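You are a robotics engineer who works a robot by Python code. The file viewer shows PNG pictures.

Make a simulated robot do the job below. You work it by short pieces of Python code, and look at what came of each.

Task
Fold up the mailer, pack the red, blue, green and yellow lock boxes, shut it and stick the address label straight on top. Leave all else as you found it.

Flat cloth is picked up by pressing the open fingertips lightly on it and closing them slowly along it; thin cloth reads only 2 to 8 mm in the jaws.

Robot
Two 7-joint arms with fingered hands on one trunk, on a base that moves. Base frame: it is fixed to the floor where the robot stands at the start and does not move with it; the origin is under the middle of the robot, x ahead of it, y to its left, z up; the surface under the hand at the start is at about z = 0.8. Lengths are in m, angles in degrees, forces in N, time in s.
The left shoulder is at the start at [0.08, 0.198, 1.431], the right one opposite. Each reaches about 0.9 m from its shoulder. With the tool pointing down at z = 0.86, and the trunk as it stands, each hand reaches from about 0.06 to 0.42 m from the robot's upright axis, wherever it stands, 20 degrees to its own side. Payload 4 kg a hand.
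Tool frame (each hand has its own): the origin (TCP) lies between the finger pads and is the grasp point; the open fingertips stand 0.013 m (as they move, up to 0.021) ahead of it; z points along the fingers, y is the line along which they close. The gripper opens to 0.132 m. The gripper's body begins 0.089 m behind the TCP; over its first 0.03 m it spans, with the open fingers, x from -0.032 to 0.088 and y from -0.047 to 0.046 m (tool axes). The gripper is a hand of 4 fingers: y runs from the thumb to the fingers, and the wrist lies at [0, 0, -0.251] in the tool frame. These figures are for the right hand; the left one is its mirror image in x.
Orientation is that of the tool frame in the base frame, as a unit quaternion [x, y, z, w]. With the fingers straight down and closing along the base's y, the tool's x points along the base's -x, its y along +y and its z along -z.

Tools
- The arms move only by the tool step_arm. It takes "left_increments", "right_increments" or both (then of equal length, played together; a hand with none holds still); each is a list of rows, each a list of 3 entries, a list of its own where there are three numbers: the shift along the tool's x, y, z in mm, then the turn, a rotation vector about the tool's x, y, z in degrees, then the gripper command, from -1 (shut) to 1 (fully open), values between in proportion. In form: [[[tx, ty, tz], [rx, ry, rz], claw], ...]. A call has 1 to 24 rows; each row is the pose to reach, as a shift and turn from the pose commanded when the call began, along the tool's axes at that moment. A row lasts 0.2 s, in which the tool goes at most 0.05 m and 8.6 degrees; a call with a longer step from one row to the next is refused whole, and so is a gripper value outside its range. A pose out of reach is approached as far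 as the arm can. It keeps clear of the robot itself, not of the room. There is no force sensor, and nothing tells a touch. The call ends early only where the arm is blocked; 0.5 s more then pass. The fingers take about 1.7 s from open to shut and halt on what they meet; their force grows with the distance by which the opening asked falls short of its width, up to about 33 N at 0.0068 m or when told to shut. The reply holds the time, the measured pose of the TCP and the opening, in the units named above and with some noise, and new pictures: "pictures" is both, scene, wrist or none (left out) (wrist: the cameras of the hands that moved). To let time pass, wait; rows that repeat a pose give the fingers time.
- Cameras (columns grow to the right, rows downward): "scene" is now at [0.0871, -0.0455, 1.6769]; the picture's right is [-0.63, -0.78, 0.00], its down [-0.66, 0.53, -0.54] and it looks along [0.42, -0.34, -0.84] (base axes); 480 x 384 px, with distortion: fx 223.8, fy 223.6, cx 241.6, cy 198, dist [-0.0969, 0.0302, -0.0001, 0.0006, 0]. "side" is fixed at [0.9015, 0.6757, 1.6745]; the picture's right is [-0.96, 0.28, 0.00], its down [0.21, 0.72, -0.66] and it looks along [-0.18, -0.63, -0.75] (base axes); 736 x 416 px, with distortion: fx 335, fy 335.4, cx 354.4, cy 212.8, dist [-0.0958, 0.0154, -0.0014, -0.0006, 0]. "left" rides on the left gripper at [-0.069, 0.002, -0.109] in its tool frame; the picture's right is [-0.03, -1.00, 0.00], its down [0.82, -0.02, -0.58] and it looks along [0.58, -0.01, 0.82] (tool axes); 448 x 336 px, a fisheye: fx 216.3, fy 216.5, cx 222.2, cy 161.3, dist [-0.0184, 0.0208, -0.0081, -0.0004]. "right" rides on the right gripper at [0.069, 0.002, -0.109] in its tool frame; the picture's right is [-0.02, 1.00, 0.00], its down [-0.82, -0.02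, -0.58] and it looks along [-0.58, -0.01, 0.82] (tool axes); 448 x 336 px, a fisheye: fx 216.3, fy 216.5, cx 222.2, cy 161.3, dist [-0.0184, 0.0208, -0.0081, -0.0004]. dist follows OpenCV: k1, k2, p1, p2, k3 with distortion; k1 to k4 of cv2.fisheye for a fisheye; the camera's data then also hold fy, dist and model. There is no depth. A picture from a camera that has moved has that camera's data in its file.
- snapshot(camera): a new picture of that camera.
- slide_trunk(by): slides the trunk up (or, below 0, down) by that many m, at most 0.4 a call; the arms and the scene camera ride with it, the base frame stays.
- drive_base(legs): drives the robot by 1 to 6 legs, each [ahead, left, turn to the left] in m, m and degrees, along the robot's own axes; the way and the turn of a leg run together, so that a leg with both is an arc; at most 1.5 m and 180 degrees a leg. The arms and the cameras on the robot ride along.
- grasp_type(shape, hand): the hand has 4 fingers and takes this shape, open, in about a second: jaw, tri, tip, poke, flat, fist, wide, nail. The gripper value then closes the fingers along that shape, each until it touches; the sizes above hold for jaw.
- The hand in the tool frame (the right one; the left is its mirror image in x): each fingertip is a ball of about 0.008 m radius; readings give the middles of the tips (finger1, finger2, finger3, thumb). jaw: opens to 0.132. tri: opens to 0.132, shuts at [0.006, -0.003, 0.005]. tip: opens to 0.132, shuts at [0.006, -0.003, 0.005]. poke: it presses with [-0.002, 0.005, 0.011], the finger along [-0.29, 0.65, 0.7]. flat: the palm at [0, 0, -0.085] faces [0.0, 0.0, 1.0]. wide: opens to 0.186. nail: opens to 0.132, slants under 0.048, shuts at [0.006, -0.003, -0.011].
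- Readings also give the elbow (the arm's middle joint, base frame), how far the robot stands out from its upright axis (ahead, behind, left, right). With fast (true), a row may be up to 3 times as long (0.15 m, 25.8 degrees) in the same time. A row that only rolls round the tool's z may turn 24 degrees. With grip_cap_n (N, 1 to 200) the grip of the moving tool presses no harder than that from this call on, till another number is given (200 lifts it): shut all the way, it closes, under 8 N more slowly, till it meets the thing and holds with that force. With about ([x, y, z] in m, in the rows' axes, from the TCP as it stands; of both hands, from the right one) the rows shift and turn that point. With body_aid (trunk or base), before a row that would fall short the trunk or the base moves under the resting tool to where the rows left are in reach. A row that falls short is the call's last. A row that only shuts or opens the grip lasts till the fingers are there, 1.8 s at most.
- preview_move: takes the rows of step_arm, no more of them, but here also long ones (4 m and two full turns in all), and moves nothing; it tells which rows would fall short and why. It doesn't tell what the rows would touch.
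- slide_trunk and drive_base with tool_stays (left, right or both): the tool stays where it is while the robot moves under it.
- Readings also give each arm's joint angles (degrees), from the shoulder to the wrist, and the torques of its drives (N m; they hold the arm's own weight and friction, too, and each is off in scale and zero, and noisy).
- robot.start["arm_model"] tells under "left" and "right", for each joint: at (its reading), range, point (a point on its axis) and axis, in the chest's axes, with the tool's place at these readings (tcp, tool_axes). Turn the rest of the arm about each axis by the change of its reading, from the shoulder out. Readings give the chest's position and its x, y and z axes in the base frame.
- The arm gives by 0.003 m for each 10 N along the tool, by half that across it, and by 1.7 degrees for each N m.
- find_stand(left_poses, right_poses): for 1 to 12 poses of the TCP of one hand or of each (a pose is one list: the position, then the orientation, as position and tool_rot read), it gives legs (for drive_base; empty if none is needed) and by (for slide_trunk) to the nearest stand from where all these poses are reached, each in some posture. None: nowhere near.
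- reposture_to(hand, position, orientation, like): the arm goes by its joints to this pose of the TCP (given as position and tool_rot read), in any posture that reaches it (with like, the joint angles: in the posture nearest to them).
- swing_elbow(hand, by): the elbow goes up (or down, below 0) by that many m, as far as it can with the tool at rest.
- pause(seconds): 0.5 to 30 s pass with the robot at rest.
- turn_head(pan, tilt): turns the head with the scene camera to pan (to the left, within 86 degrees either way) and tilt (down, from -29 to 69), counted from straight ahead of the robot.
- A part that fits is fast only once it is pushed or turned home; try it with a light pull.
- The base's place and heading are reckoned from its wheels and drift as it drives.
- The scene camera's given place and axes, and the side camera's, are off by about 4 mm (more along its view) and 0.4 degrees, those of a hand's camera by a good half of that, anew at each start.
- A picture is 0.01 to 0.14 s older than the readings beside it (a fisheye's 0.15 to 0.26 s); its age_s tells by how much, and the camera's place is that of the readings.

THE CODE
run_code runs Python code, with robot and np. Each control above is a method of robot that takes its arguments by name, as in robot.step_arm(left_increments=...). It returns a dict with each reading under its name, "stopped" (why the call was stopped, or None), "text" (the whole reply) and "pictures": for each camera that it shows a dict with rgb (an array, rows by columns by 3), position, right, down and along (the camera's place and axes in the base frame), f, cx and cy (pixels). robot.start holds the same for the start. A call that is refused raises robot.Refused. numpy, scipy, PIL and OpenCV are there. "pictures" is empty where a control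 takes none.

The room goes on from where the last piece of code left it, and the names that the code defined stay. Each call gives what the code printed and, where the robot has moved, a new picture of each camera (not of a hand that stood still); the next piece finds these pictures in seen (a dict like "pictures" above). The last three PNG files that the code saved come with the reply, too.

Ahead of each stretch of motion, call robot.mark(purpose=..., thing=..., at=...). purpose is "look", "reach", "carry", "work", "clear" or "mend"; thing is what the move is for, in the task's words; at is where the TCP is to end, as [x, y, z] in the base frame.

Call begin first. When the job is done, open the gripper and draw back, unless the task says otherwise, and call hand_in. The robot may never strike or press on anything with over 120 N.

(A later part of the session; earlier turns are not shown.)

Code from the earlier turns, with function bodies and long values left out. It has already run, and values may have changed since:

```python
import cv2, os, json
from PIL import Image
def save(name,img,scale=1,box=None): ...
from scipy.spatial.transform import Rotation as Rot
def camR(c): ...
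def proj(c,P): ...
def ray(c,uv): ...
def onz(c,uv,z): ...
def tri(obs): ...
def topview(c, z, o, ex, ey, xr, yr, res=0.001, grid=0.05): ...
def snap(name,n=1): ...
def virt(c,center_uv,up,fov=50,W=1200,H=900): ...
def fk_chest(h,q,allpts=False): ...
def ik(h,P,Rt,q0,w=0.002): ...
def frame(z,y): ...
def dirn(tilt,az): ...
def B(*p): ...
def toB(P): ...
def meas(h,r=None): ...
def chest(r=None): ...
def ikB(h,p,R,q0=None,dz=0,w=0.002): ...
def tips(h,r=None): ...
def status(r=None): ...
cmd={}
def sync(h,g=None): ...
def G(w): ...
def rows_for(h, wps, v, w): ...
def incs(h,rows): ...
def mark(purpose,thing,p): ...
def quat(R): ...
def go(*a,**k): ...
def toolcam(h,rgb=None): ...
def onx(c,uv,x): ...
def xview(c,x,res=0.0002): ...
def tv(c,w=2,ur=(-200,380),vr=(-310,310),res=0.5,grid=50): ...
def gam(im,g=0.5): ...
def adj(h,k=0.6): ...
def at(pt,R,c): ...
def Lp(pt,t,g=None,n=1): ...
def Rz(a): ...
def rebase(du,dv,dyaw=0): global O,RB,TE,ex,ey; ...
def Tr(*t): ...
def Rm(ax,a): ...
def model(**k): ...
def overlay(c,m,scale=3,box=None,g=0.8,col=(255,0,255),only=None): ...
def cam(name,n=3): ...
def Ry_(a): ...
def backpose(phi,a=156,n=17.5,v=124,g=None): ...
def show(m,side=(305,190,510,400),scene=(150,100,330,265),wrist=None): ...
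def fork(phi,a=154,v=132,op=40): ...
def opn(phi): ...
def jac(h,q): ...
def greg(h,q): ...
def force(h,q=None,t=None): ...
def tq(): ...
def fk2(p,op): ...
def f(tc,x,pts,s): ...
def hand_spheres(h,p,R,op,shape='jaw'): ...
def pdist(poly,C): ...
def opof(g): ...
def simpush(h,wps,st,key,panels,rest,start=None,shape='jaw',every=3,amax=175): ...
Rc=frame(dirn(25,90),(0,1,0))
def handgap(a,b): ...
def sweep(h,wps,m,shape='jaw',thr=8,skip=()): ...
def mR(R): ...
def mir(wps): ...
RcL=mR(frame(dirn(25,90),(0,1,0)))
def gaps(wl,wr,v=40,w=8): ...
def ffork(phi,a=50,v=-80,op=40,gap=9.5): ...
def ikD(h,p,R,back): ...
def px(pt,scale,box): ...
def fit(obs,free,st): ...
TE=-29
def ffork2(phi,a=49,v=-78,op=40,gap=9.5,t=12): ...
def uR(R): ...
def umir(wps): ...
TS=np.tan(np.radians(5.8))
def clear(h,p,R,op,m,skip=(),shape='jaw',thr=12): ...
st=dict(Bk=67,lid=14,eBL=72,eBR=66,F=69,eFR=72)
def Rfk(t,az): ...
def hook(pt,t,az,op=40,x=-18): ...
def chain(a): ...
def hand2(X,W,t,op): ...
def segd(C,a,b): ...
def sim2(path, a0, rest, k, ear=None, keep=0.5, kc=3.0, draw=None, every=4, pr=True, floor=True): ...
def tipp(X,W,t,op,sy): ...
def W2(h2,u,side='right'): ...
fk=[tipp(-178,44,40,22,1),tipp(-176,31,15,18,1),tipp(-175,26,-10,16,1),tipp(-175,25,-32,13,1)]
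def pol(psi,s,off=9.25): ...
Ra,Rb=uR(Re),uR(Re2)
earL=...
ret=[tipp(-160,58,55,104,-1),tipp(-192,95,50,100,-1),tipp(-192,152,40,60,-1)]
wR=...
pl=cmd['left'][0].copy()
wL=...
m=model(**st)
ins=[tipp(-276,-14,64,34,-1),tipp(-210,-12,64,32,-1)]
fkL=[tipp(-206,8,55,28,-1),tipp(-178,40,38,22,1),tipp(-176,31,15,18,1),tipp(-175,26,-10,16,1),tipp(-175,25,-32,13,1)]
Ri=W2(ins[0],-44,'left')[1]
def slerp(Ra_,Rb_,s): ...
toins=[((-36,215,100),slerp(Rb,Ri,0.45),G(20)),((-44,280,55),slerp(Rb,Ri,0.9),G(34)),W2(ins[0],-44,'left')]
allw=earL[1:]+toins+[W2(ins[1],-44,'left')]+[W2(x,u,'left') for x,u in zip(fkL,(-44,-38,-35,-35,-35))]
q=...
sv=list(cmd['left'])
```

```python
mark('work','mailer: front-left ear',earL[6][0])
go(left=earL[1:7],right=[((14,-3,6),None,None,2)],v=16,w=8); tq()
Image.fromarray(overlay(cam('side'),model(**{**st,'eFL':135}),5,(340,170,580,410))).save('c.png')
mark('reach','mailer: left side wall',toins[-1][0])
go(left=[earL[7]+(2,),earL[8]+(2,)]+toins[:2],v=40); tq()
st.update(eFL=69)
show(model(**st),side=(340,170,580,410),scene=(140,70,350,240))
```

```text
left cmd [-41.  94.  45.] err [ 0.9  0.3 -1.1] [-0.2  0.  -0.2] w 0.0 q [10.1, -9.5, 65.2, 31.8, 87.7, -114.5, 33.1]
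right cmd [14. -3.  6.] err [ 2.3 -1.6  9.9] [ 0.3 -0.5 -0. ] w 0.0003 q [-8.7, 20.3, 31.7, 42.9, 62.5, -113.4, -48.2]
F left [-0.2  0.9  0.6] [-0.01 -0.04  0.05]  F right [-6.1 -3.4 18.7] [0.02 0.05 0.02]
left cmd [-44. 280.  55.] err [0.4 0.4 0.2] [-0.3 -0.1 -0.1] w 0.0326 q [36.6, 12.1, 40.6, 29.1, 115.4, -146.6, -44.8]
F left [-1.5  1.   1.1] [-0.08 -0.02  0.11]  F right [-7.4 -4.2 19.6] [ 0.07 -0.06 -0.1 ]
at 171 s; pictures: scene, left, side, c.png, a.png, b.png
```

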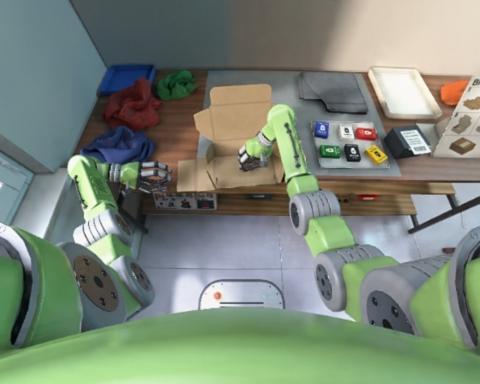

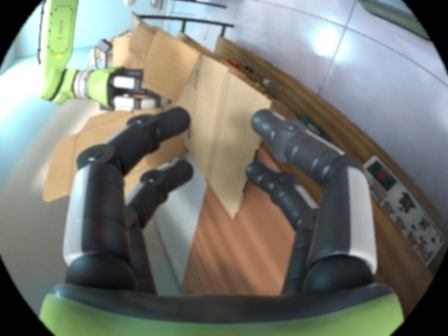

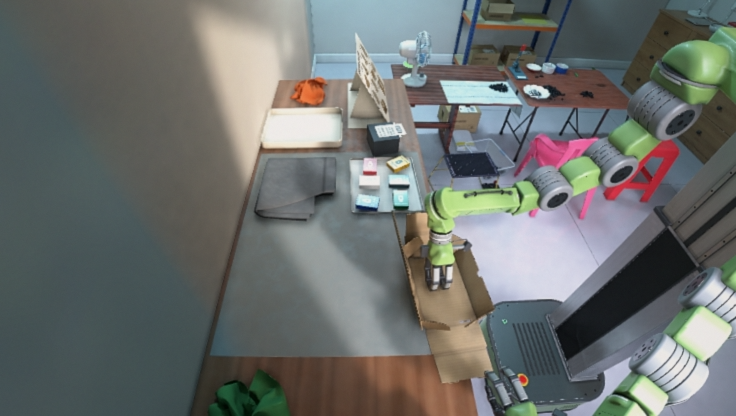

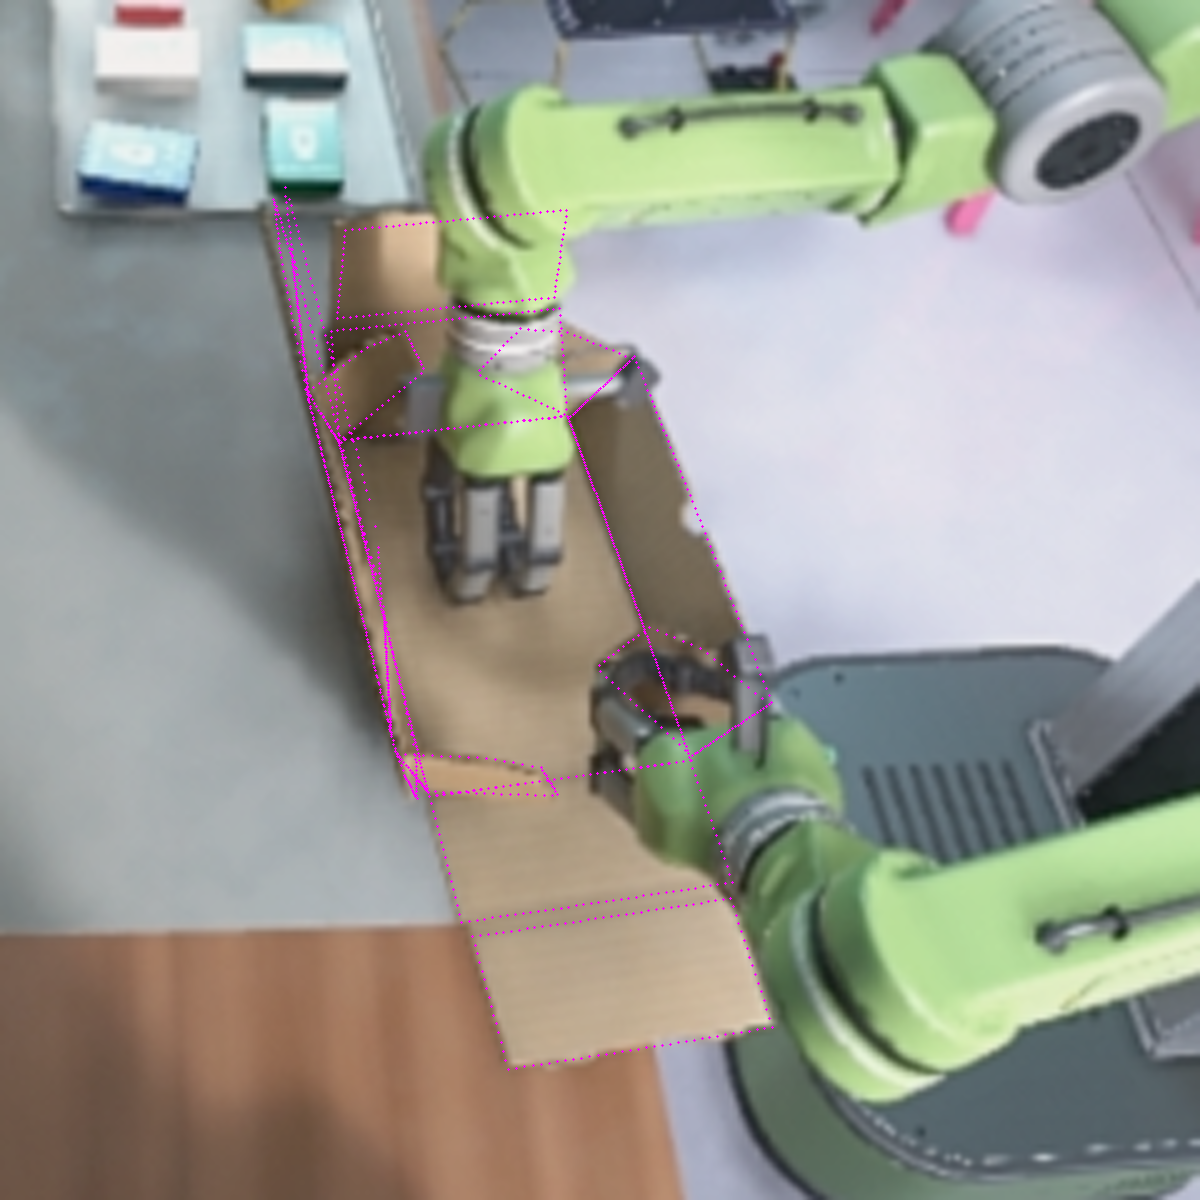

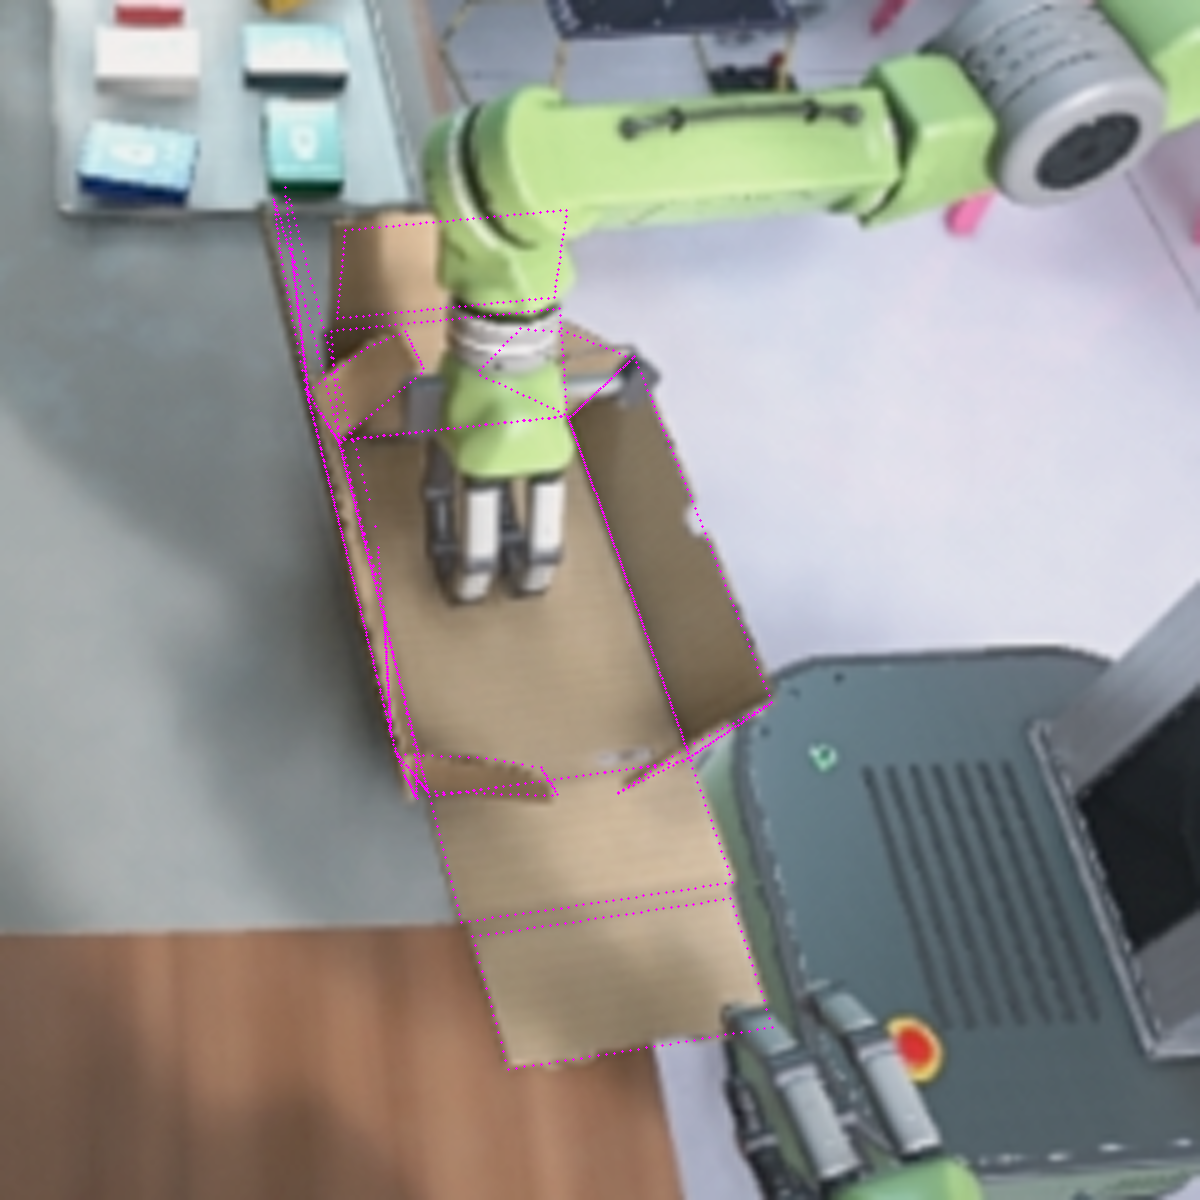

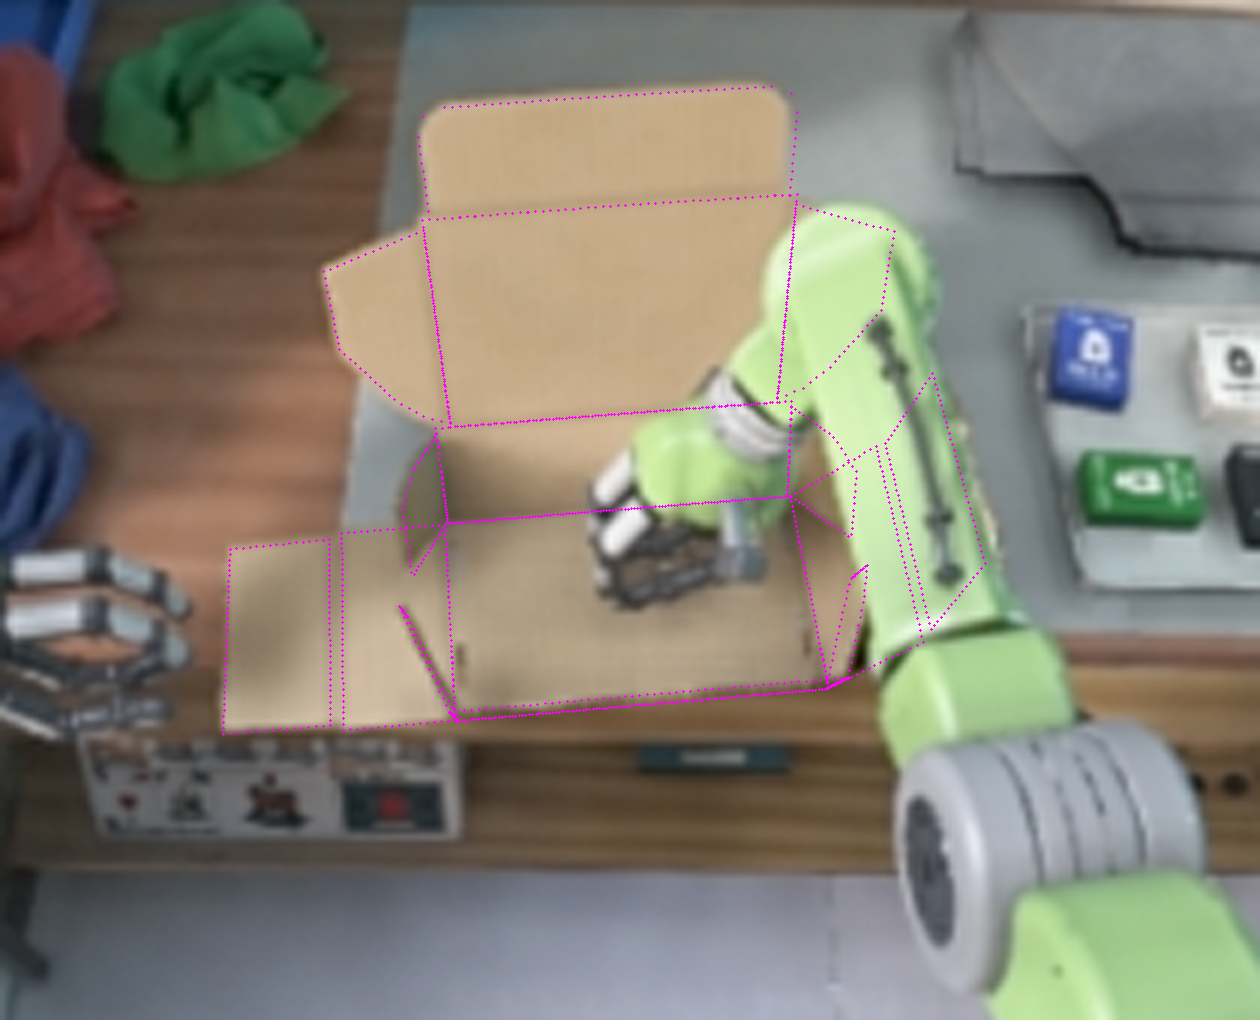

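```python
c=cam('left')
m=model(**st); m['edge']=np.array([(TE+TS*150,150,-1),(TE+TS*330,330,-1)])
Image.fromarray(overlay(c,m,2.5)).save('a.png')
Image.fromarray(cv2.resize(gam(tv(c,0,(-120,120),(100,340),0.3,20),0.8),None,fx=1,fy=1)).save('b.png')
```

```text
at 171 s; pictures: a.png, b.png
```

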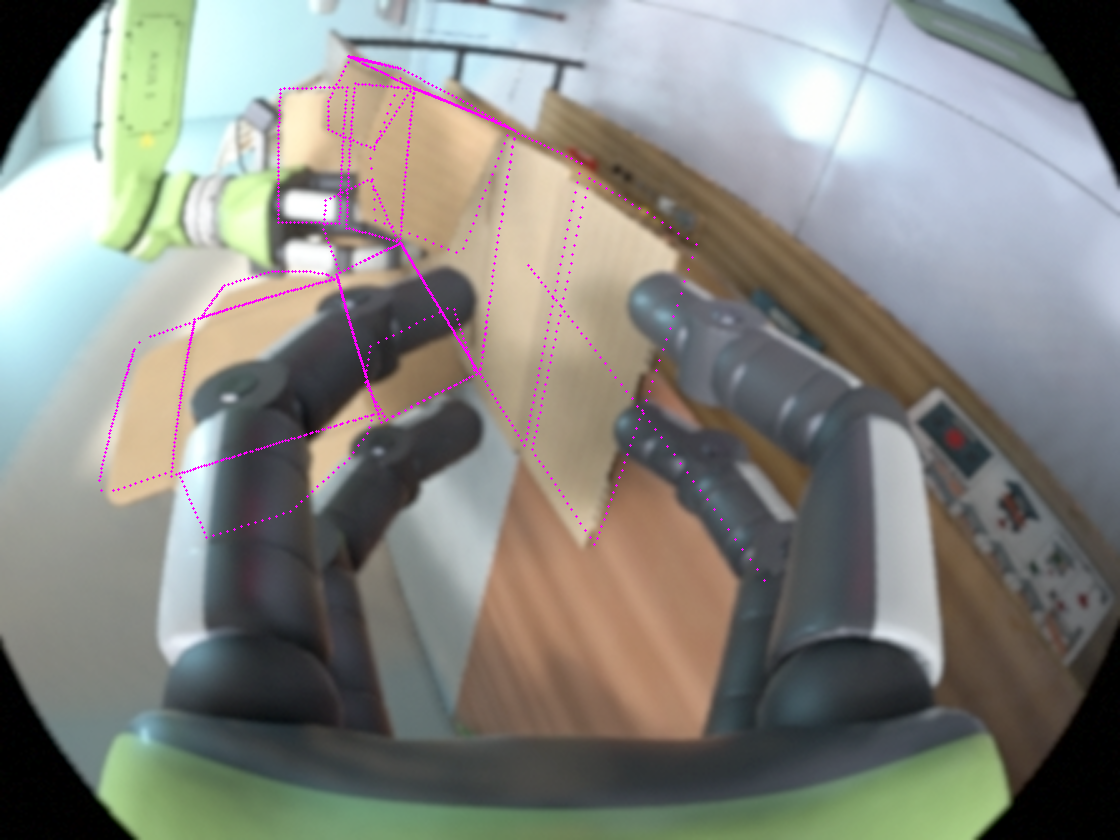

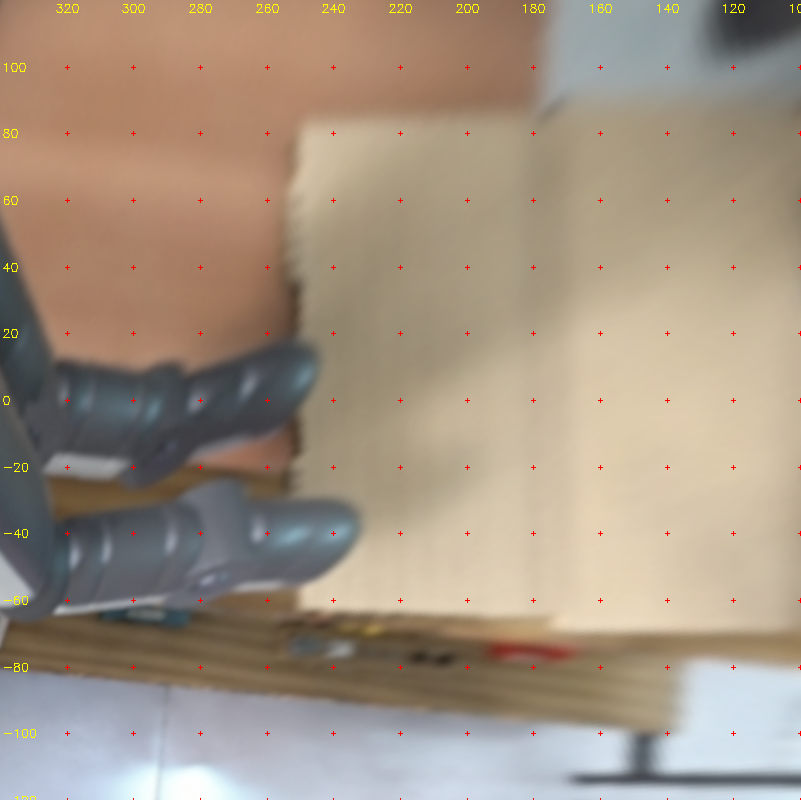

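```python
wi=[W2(ins[0],-44,'left')+(2,),W2(ins[1],-44,'left')+(3,)]
mark('reach','mailer: left side wall',wi[-1][0])
go(left=wi,v=25); tq()
e=toB(meas('left')[0])-cmd['left'][0]; print(tips('left').round(1))
if np.linalg.norm(e)<3:
    wfL=[W2(x,u,'left') for x,u in zip(fkL,(-44,-38,-35,-35,-35))]
    mark('work','mailer: left side wall',wfL[-1][0])
    go(left=wfL[:4],v=10,w=7); tq(); print(tips('left').round(1))
show(model(**{**st,'sL':15,'iL':55}),side=(340,170,580,410),scene=(140,70,350,240),wrist='left')
```

```text
left cmd [-44.  204.   11.8] err [ 2.3  1.5 -0.3] [-0.1 -0.2 -0.3] w 0.0312 q [28.3, 10.9, 28.6, 39.7, 108.2, -133.0, -61.4]
F left [ 0.1 -0.6  0.2] [ 0.1  -0.05  0.02]  F right [-5.6 -3.6 18.5] [0.02 0.06 0.03]
[[-60.2 190.6  31. ]
 [-23.6 189.7  30.3]
 [-23.4 210.3 -13.2]
 [-60.3 211.9 -12.2]]
left cmd [-35.  189.9  33.7] err [0.2 0.2 0.1] [-0.3 -0.3 -0.1] w 0.0169 q [-8.3, -0.7, 45.3, 63.1, 44.6, -141.1, -24.7]
F left [ 0.9 -1.1 -0.4] [ 0.02 -0.09 -0.06]  F right [-4.5 -1.1 18.8] [-0.06 -0.08 -0.07]
[[-52.7 181.3  30. ]
 [-17.2 181.4  30.2]
 [-17.2 200.8  33.8]
 [-52.4 201.1  34.1]]
at 176 s; pictures: scene, left, side, a.png, b.png, c.png
```

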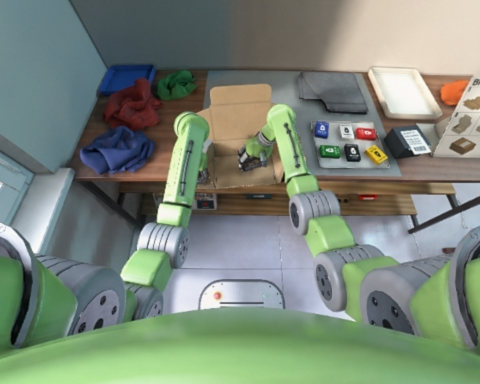

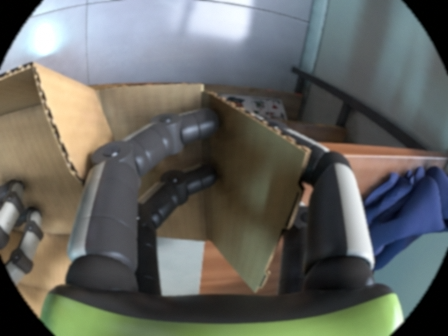

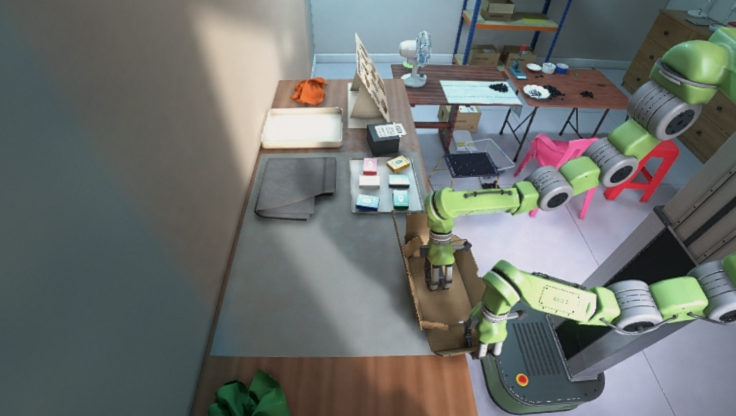

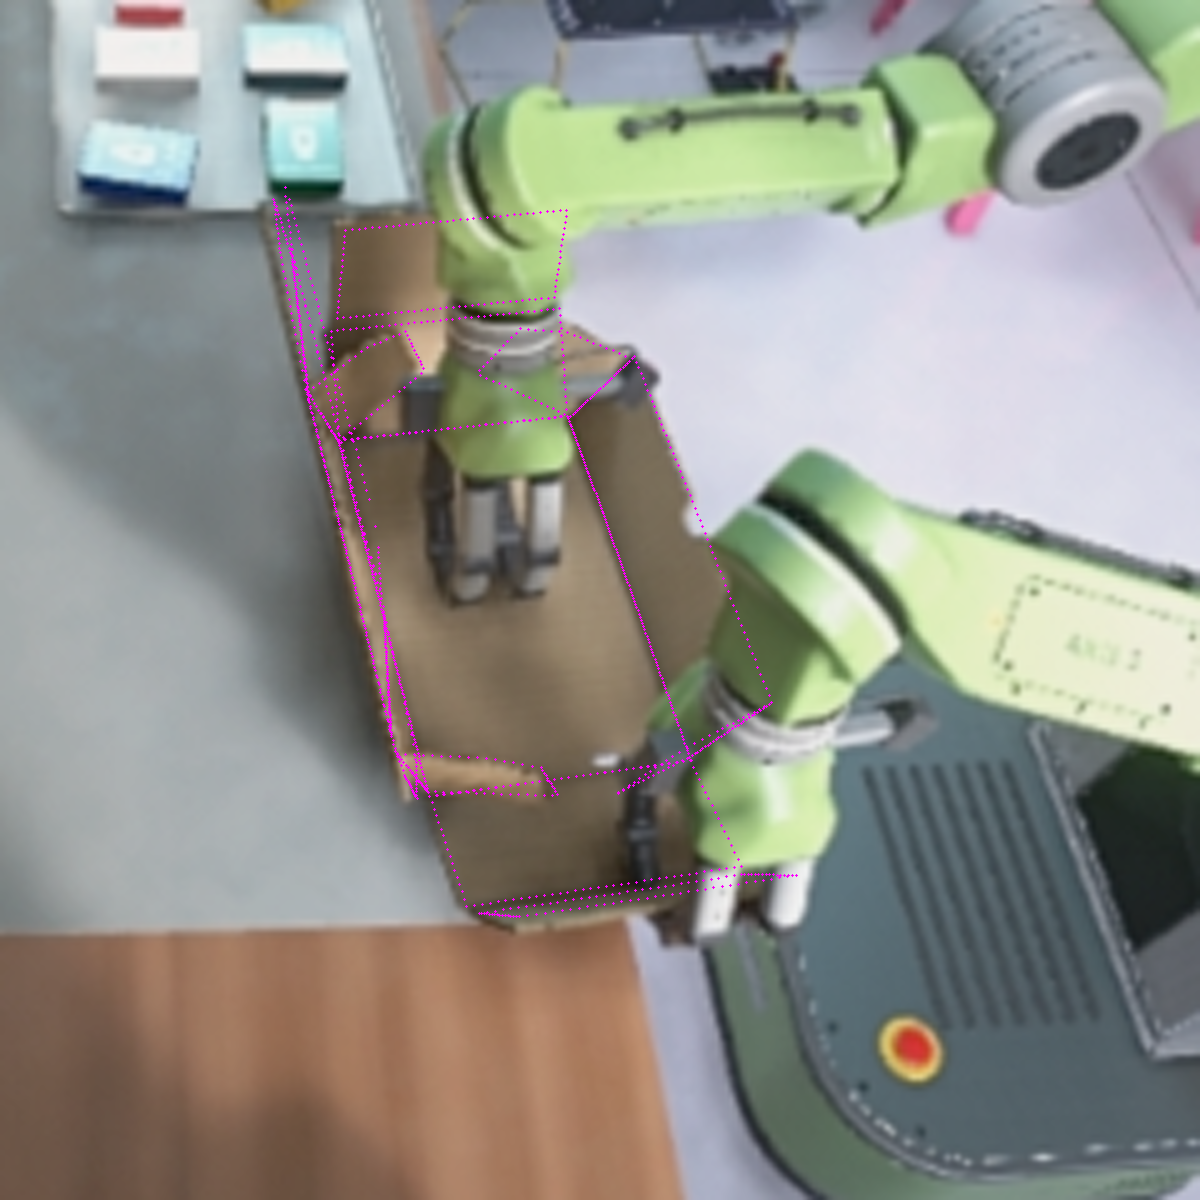

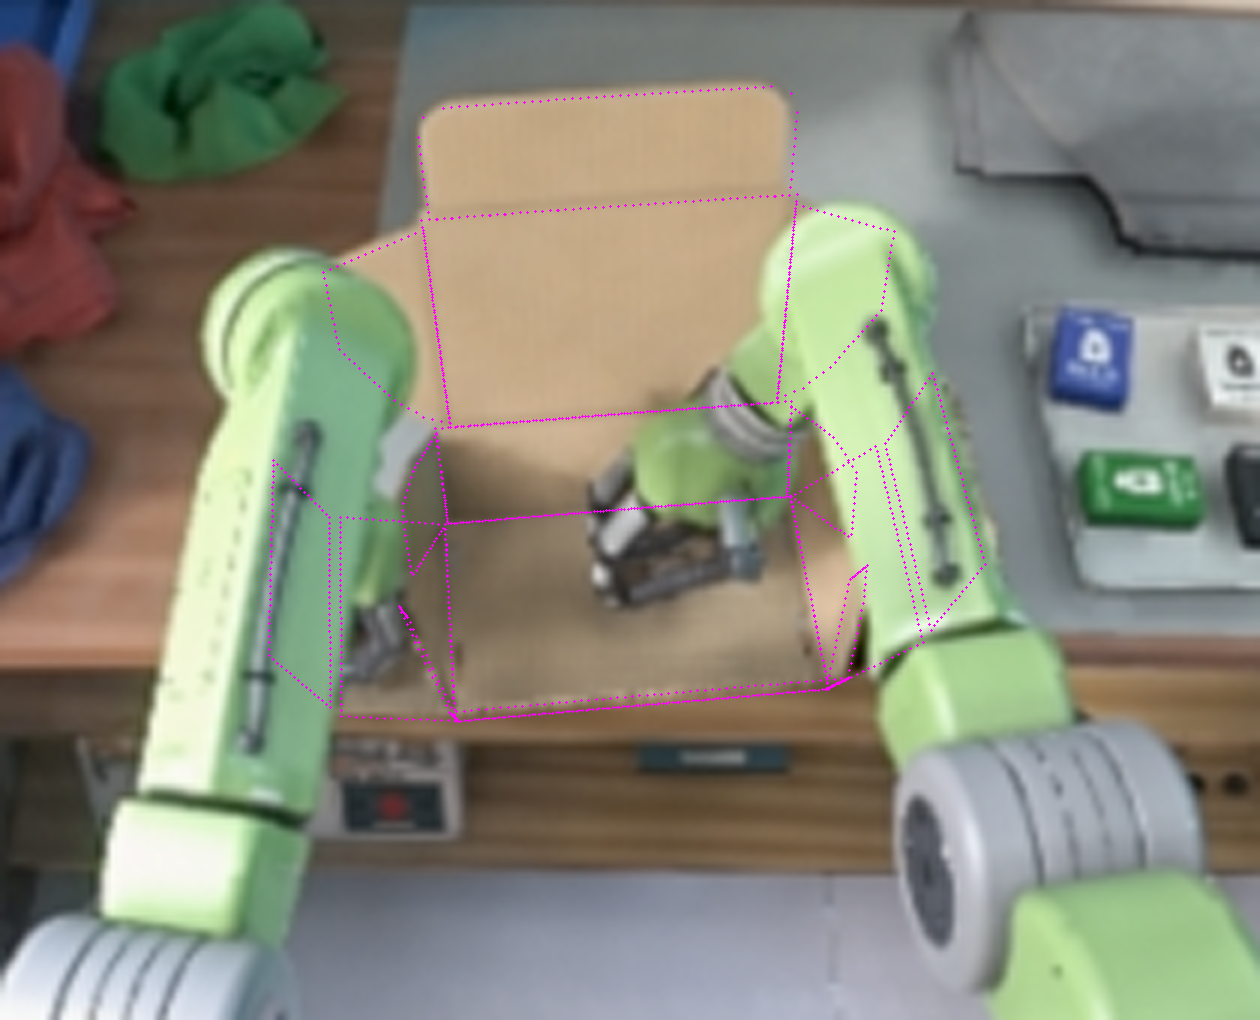

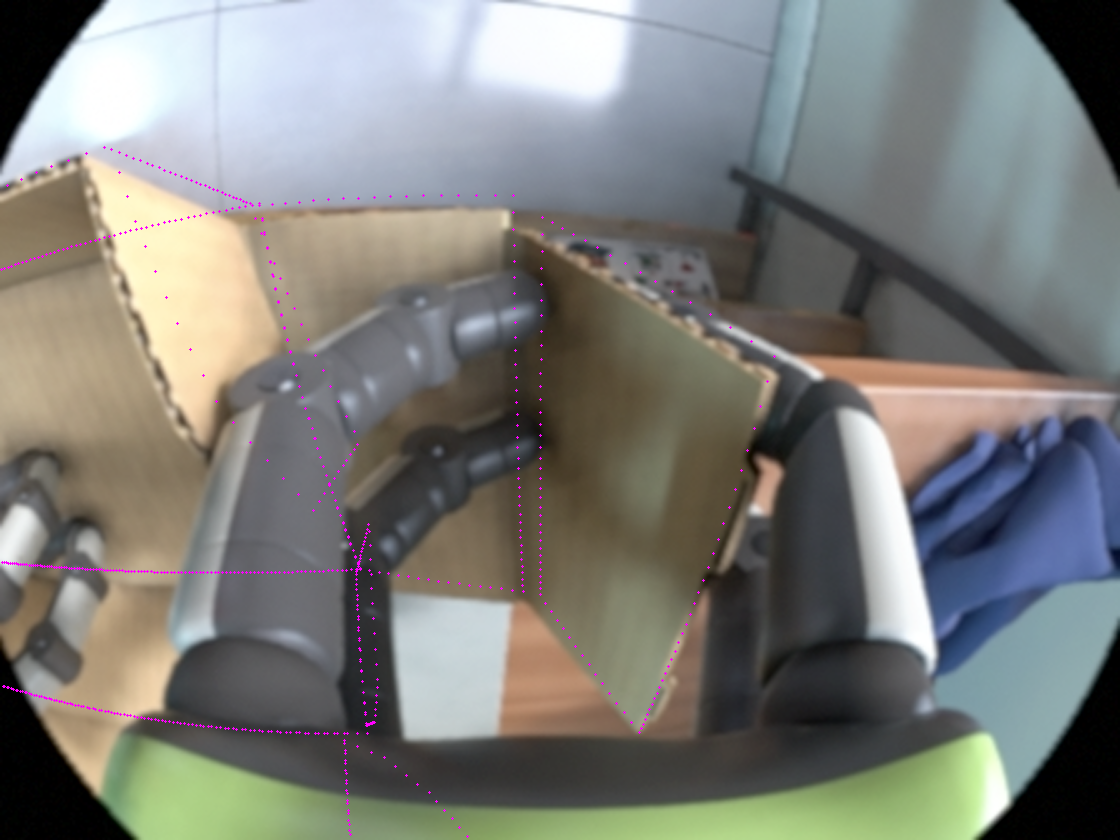

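```python
def two(lo,up):
    d=np.array(up,float)-lo; t=np.degrees(np.arctan2(d[1],d[0])); return tipp(lo[0],lo[1],t,np.linalg.norm(d)-16,-1)
ro=[tipp(*pol(88,54),55,100,-1),two((-125,50),(-84,112)),two((-125,48),(-72,92)),two((-125,46),(-69,68)),two((-125,38),(-73,43)),two((-125,31),(-85,30)),two((-125,29),(-98,29))]
print(np.round(ro,1))
for k in [(200,300,300),(120,400,400)]:
    print(k); a,rest=sim2(ro,(87,18,18),(43,18,18),k,ear=(85,300),every=7,draw='a.png' if k[0]==200 else None)
```

```text
[[ -97.5  105.5   55.   100. ]
 [-108.7   83.8   56.5   58.3]
 [-101.7   73.8   39.7   52.9]
 [ -98.8   61.7   21.4   44.2]
 [ -99.5   45.5    5.5   36.2]
 [-104.9   35.5   -1.4   24. ]
 [-111.5   34.     0.    11. ]]
(200, 300, 300)
[-97. 106.  55. 100.] psi 87 phi 36 (18,18) net [3.  0.2] {'out0T': 3.0} low 47
[-101.   98.   56.   85.] psi 88 phi 36 (18,18) net [3.2 0.1] {'out0T': 3.2} low 45
[-105.   90.   56.   71.] psi 87 phi 19 (9,10) net [ 4.6 -1.1] {'in1': 1.8, 'out0T': 5.7} low 43
[-108.   83.   55.   58.] psi 87 phi 3 (1,3) net [ 5.8 -1.8] {'in1': 1.9, 'in2': 0.8, 'out0T': 6.9, 'out0': 0.2} low 41
[-105.   79.   48.   56.] psi 86 phi 12 (4,9) net [  7.8 -16. ] {'in1': 0.9, 'in2': 17.6, 'out0T': 8.8, 'out0': 2.2} low 41
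[-102.   74.   41.   53.] psi 84 phi 25 (6,19) net [ 11.6 -22.9] {'in1': 2.2, 'in2': 27.8, 'out0T': 13.2, 'out0': 7.2} low 40
[-101.   70.   34.   50.] psi 83 phi 38 (8,30) net [ 14.8 -22.6] {'in1': 3.4, 'in2': 31.3, 'out0T': 15.9, 'out0': 13.5} low 39
[-100.   65.   27.   47.] psi 82 phi 48 (11,38) net [ 16.6 -19.5] {'in1': 4.2, 'in2': 31.6, 'out0T': 17.4, 'out0': 18.2} low 39
[-99.  59.  19.  43.] psi 82 phi 59 (10,49) net [ 18.8 -15. ] {'in1': 5.1, 'in2': 31.2, 'out0T': 18.3, 'out0': 23.6} low 37
[-99.  52.  12.  39.] psi 80 phi 72 (11,62) net [22.3 -8. ] {'in1': 6.3, 'in2': 29.5, 'out0T': 18.7, 'out0': 30.2} low 33
[-100.   44.    5.   34.] psi 80 phi 85 (13,72) net [26.7 -0.9] {'in1': 7.4, 'in2': 28.7, 'out0T': 18.6, 'out0': 37.5} low 29
[-106.   35.   -1.   22.] psi 76 phi 99 (4,94) net [42.8 12.8] {'in1': 10.5, 'in2': 41.0, 'out0T': 20.8, 'out0': 64.9} low 22
[-112.   34.    0.   11.] psi 88 phi 78 (2,76) net [ 2.4 -2.1] {'in2': 99.4, 'out0T': 1.9} low 21
(120, 400, 400)
[-97. 106.  55. 100.] psi 87 phi 36 (18,18) net [1.9 0.1] {'out0T': 1.9} low 47
[-101.   98.   56.   85.] psi 88 phi 36 (18,18) net [2.1 0.1] {'out0T': 2.1} low 45
[-105.   90.   56.   71.] psi 87 phi 19 (9,10) net [ 3.9 -1.5] {'in1': 2.3, 'out0T': 5.3} low 43
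[-108.   83.   55.   58.] psi 87 phi 3 (1,3) net [ 5.4 -2.3] {'in1': 2.6, 'in2': 0.8, 'out0T': 6.9, 'out0': 0.2} low 41
[-105.   79.   48.   56.] psi 86 phi 12 (4,8) net [  7.2 -16.4] {'in1': 1.1, 'in2': 17.8, 'out0T': 8.6, 'out0': 2.0} low 41
[-102.   74.   41.   53.] psi 84 phi 25 (8,17) net [ 10.8 -23.9] {'in1': 2.4, 'in2': 28.8, 'out0T': 13.1, 'out0': 7.0} low 40
[-101.   70.   34.   50.] psi 83 phi 37 (11,26) net [ 14.2 -24.1] {'in1': 3.4, 'in2': 33.4, 'out0T': 15.9, 'out0': 13.6} low 39
[-100.   65.   27.   47.] psi 82 phi 48 (14,34) net [ 16.1 -21.3] {'in1': 4.2, 'in2': 34.5, 'out0T': 17.6, 'out0': 18.7} low 39
[-99.  59.  19.  43.] psi 81 phi 59 (16,43) net [ 18.6 -17.2] {'in1': 5.2, 'in2': 35.4, 'out0T': 18.7, 'out0': 25.0} low 37
[-99.  52.  12.  39.] psi 80 phi 72 (17,56) net [22.5 -9.5] {'in1': 6.7, 'in2': 34.0, 'out0T': 19.3, 'out0': 32.6} low 33
[-100.   44.    5.   34.] psi 79 phi 85 (19,66) net [27.1 -1.8] {'in1': 7.8, 'in2': 33.3, 'out0T': 19.2, 'out0': 40.7} low 29
[-106.   35.   -1.   22.] psi 76 phi 99 (12,87) net [44.  13.2] {'in1': 10.9, 'in2': 47.7, 'out0T': 21.3, 'out0': 69.9} low 22
[-112.   34.    0.   11.] psi 88 phi 78 (8,70) net [ 2.2 -1. ] {'in2': 99.4, 'out0T': 2.0} low 21
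at 176 s; pictures: a.png
```

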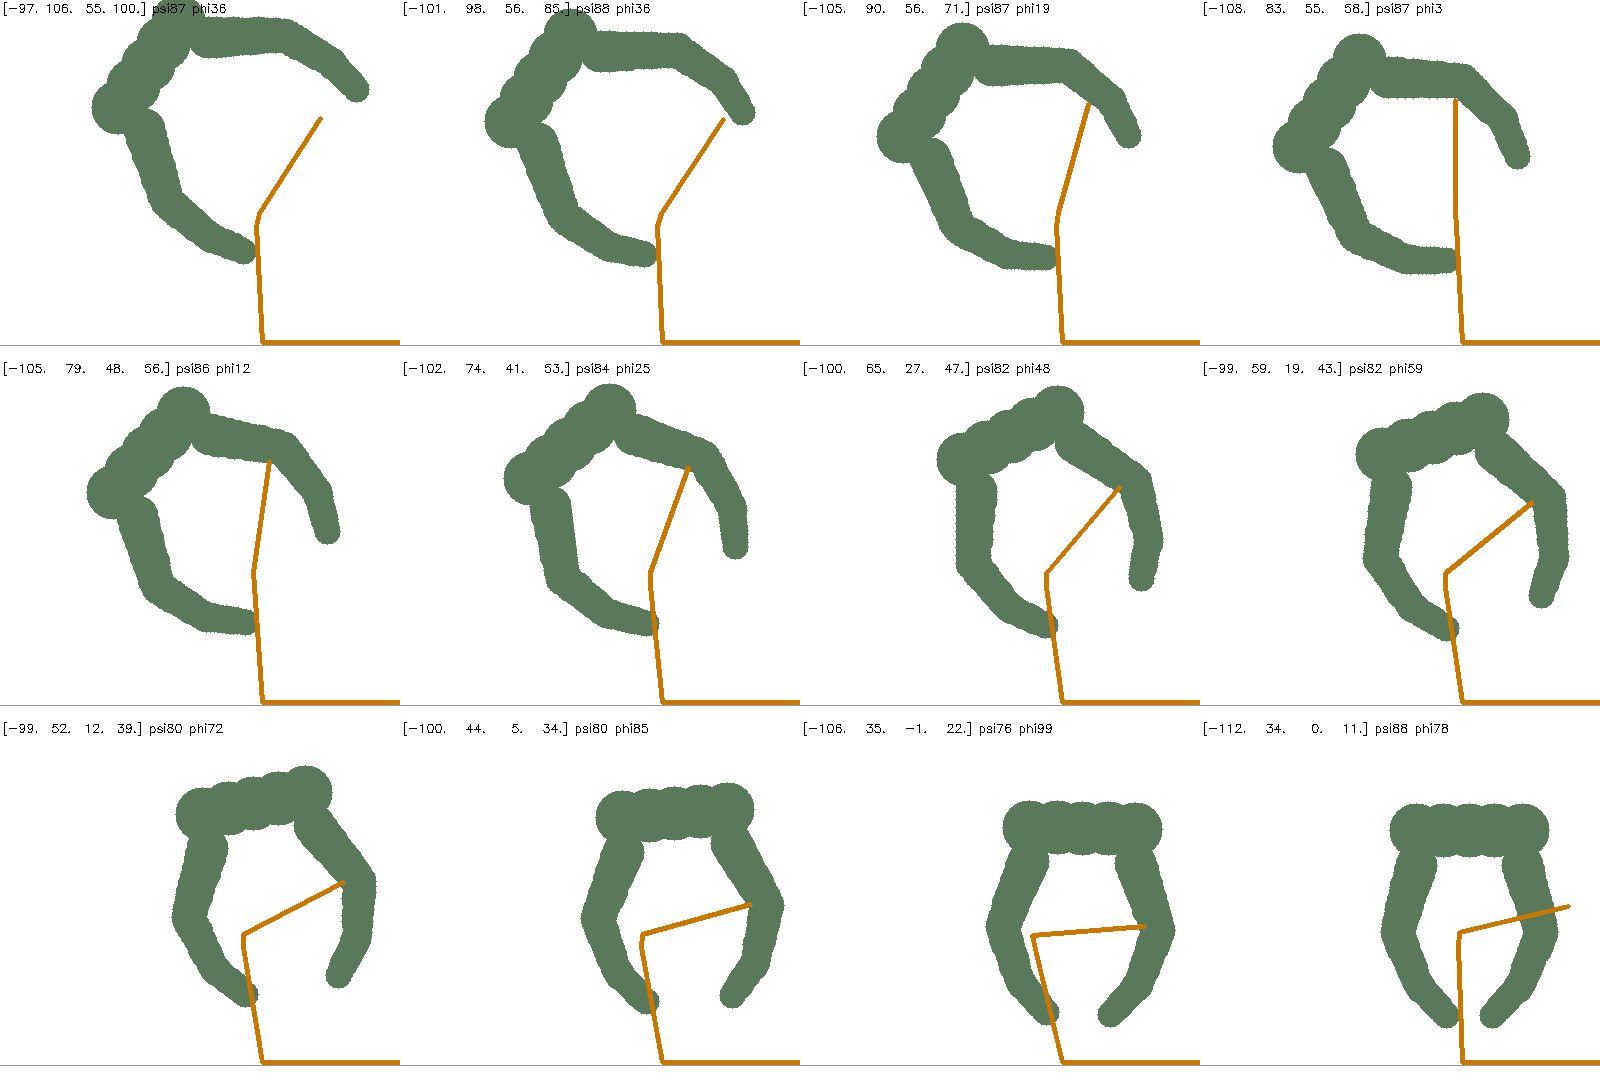

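```python
ro=[tipp(*pol(70,55),66,100,-1),tipp(*pol(90,53),73,100,-1),two((-125,52),(-102,124)),two((-125,50),(-79,107)),two((-125,47),(-67,82)),two((-125,42),(-67,56)),two((-125,35),(-78,37)),two((-125,30),(-97,30))]
print(np.round(ro,1))
for k,r0 in [((200,300,300),16),((120,400,400),12)]:
    print(k); a,rest=sim2(ro,(69,r0,r0),(35,r0,r0),k,ear=(85,300),every=9,draw='a.png' if k[0]==200 else None)
```

```text
[[-124.   105.    66.   100. ]
 [-112.6  111.4   73.   100. ]
 [-118.3   89.5   72.3   59.6]
 [-105.9   81.6   51.1   57.2]
 [ -98.6   68.8   31.1   51.7]
 [ -97.2   53.9   13.6   43.7]
 [-101.7   41.     2.4   31. ]
 [-111.    35.     0.    12. ]]
(200, 300, 300)
[-124.  105.   66.  100.] psi 69 phi 32 (16,16) net [2.  0.8] {'out0T': 2.2} low 42
[-113.  110.   73.   98.] psi 89 phi 32 (16,16) net [3.3 0.1] {'out0T': 3.3} low 46
[-115.  100.   73.   80.] psi 89 phi 32 (16,16) net [3.3 0.1] {'out0T': 3.3} low 41
[-118.   91.   72.   62.] psi 88 phi 32 (16,16) net [3.4 0.1] {'out0T': 3.4} low 37
[-114.   87.   64.   59.] psi 88 phi 41 (21,20) net [ 2.8 -0.3] {'in0T': 0.5, 'out0T': 2.4} low 38
[-108.   83.   55.   58.] psi 89 phi 54 (28,26) net [ 2. -1.] {'in0T': 1.2, 'out0T': 1.3} low 41
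[-104.   78.   46.   56.] psi 89 phi 69 (37,32) net [ 1.3 -1.8] {'in0T': 2.0, 'out0T': 0.6} low 41
[-101.   72.   36.   53.] psi 89 phi 85 (45,40) net [ 1.1 -2.4] {'in0T': 2.5, 'out0T': 0.8} low 40
[-98.  65.  27.  50.] psi 89 phi 101 (54,48) net [ 1.  -2.8] {'in0T': 2.9, 'out0T': 1.5} low 38
[-98.  57.  18.  46.] psi 88 phi 117 (62,56) net [ 1.2 -2.9] {'in0T': 3.3, 'out0T': 2.6} low 35
[-99.  48.   9.  38.] psi 87 phi 136 (70,65) net [ 1.6 -2.5] {'in0T': 3.7, 'out0T': 4.1} low 31
[-105.   39.    2.   25.] psi 86 phi 157 (80,77) net [ 2.7 -1.6] {'in0T': 4.5, 'out0T': 5.5, 'out0': 1.3} low 25
[-111.   35.    0.   12.] psi 85 phi 173 (87,86) net [ 3.9 -0.3] {'in0T': 5.3, 'out0T': 6.6, 'out0': 2.5} low 22
(120, 400, 400)
[-124.  105.   66.  100.] psi 70 phi 24 (12,12) net [1.2 0.5] {'out0T': 1.3} low 42
[-113.  110.   73.   98.] psi 89 phi 24 (12,12) net [2.2 0. ] {'out0T': 2.2} low 46
[-115.  100.   73.   80.] psi 89 phi 24 (12,12) net [2.2 0. ] {'in0T': 0.0, 'out0T': 2.2} low 41
[-118.   91.   72.   62.] psi 89 phi 27 (14,13) net [ 2.  -0.1] {'in0T': 0.2, 'out0T': 1.8} low 37
[-114.   87.   64.   59.] psi 89 phi 39 (20,19) net [ 0.9 -0.7] {'in0T': 1.1, 'out0T': 0.0} low 38
[-108.   83.   55.   58.] psi 94 phi 43 (22,21) net [ 1.  -1.1] {'in0T': 1.5} low 41
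[-104.   78.   46.   56.] psi 100 phi 47 (24,22) net [ 1.2 -1.8] {'in0T': 2.1} low 41
[-101.   72.   36.   53.] psi 108 phi 50 (28,23) net [ 1.2 -2.9] {'in0T': 3.1} low 40
[-98.  65.  27.  50.] psi 120 phi 45 (26,19) net [ 1.2 -4.5] {'in0T': 4.6} low 38
[-98.  57.  18.  46.] psi 132 phi 32 (20,12) net [ 2.5 -4.8] {'in0T': 5.0, 'in0': 0.4} low 35
[-99.  48.   9.  38.] psi 141 phi 26 (14,12) net [ 4.4 -5.4] {'in0T': 4.5, 'in0': 2.4} low 31
[-105.   39.    2.   25.] psi 143 phi 26 (14,12) net [ 5.8 -7.8] {'in0T': 4.6, 'in0': 5.1} low 25
[-111.   35.    0.   12.] psi 137 phi 26 (14,12) net [ 7.2 -7.9] {'in0T': 2.4, 'in0': 8.3} low 22
at 176 s; pictures: a.png
```

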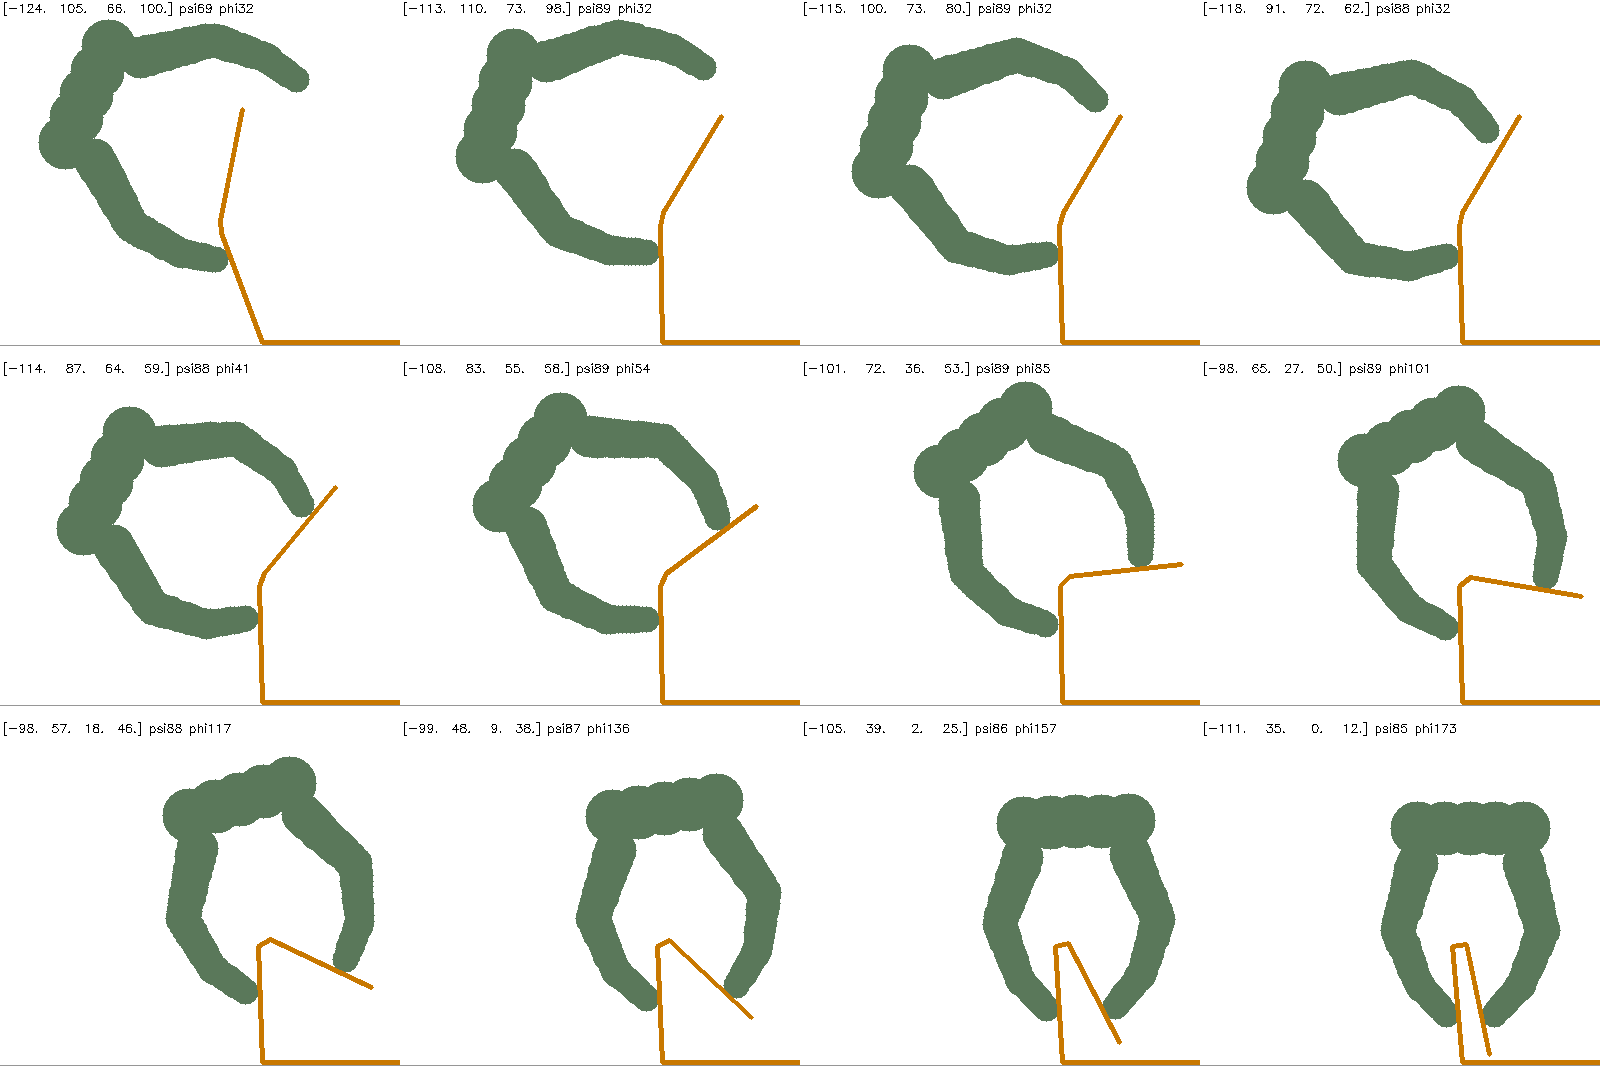

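```python
rzL=[fk[3],tipp(-203,29,5,22,-1),tipp(-192,23,42,32,-1),tipp(-181,22,58,66,-1),tipp(*pol(42,57),62,96,-1),ro[0],ro[1]]
wrL=[W2(x,u,'left') for x,u in zip(rzL,(-35,-33,-25,-15,-6,0,0))]
wro=[W2(x,0,'left') for x in ro[2:]]
gaps(wrL+wro,None)
r=go(left=wrL+wro,preview=True)
if 'every row is in reach' in r['text']:
    mark('work','mailer: left side wall',wrL[-1][0])
    go(left=wrL[:1],v=12,w=7); tq()
    go(left=wrL[1:],v=14,w=8); tq(); print(tips('left').round(1))
    show(model(**{**st,'sL':89,'iL':32,'eFL':90,'eBL':90}),side=(340,170,580,410),scene=(140,70,350,240),wrist='left')
```

```text
hand gaps [99, 89, 59, 88, 95, 99, 104, 110, 115, 118, 120, 122, 124, 114, 109, 102, 98, 93, 90, 81, 71, 62, 54, 46, 40, 37, 34, 28, 29, 28, 38]
31 rows; every row is in reach
left fingertips at the last pose, as now bent (base frame): [[0.523, 0.398, 0.833], [0.558, 0.392, 0.833], [0.562, 0.411, 0.833], [0.526, 0.418, 0.833]]
left cmd [-35.  184.6  36.9] err [ 1.4 -0.8 -1.4] [-0.5  0.1 -0.2] w 0.0137 q [-19.3, 7.2, 40.3, 53.1, 27.9, -146.0, -15.5]
F left [ 1.3 -1.4 -0.7] [-0.14  0.09  0.11]  F right [-5.3 -0.5 19. ] [ 0.   -0.05 -0.08]
left cmd [  0.  112.6 111.4] err [ 1.   3.4 -0.3] [-0.1 -0.  -0.2] w 0.1 q [17.9, 8.6, 39.1, 40.0, 116.8, -126.1, -51.4]
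F left [ 0.   2.3 -1.4] [ 0.11  0.01 -0.11]  F right [-4.4 -2.3 18.5] [0.06 0.05 0.  ]
[[-17.3  94.5 160.9]
 [ 20.1  95.  159.4]
 [ 19.7 126.9  54. ]
 [-17.1 128.   55.5]]
at 182 s; pictures: scene, left, side, a.png, b.png, c.png
```

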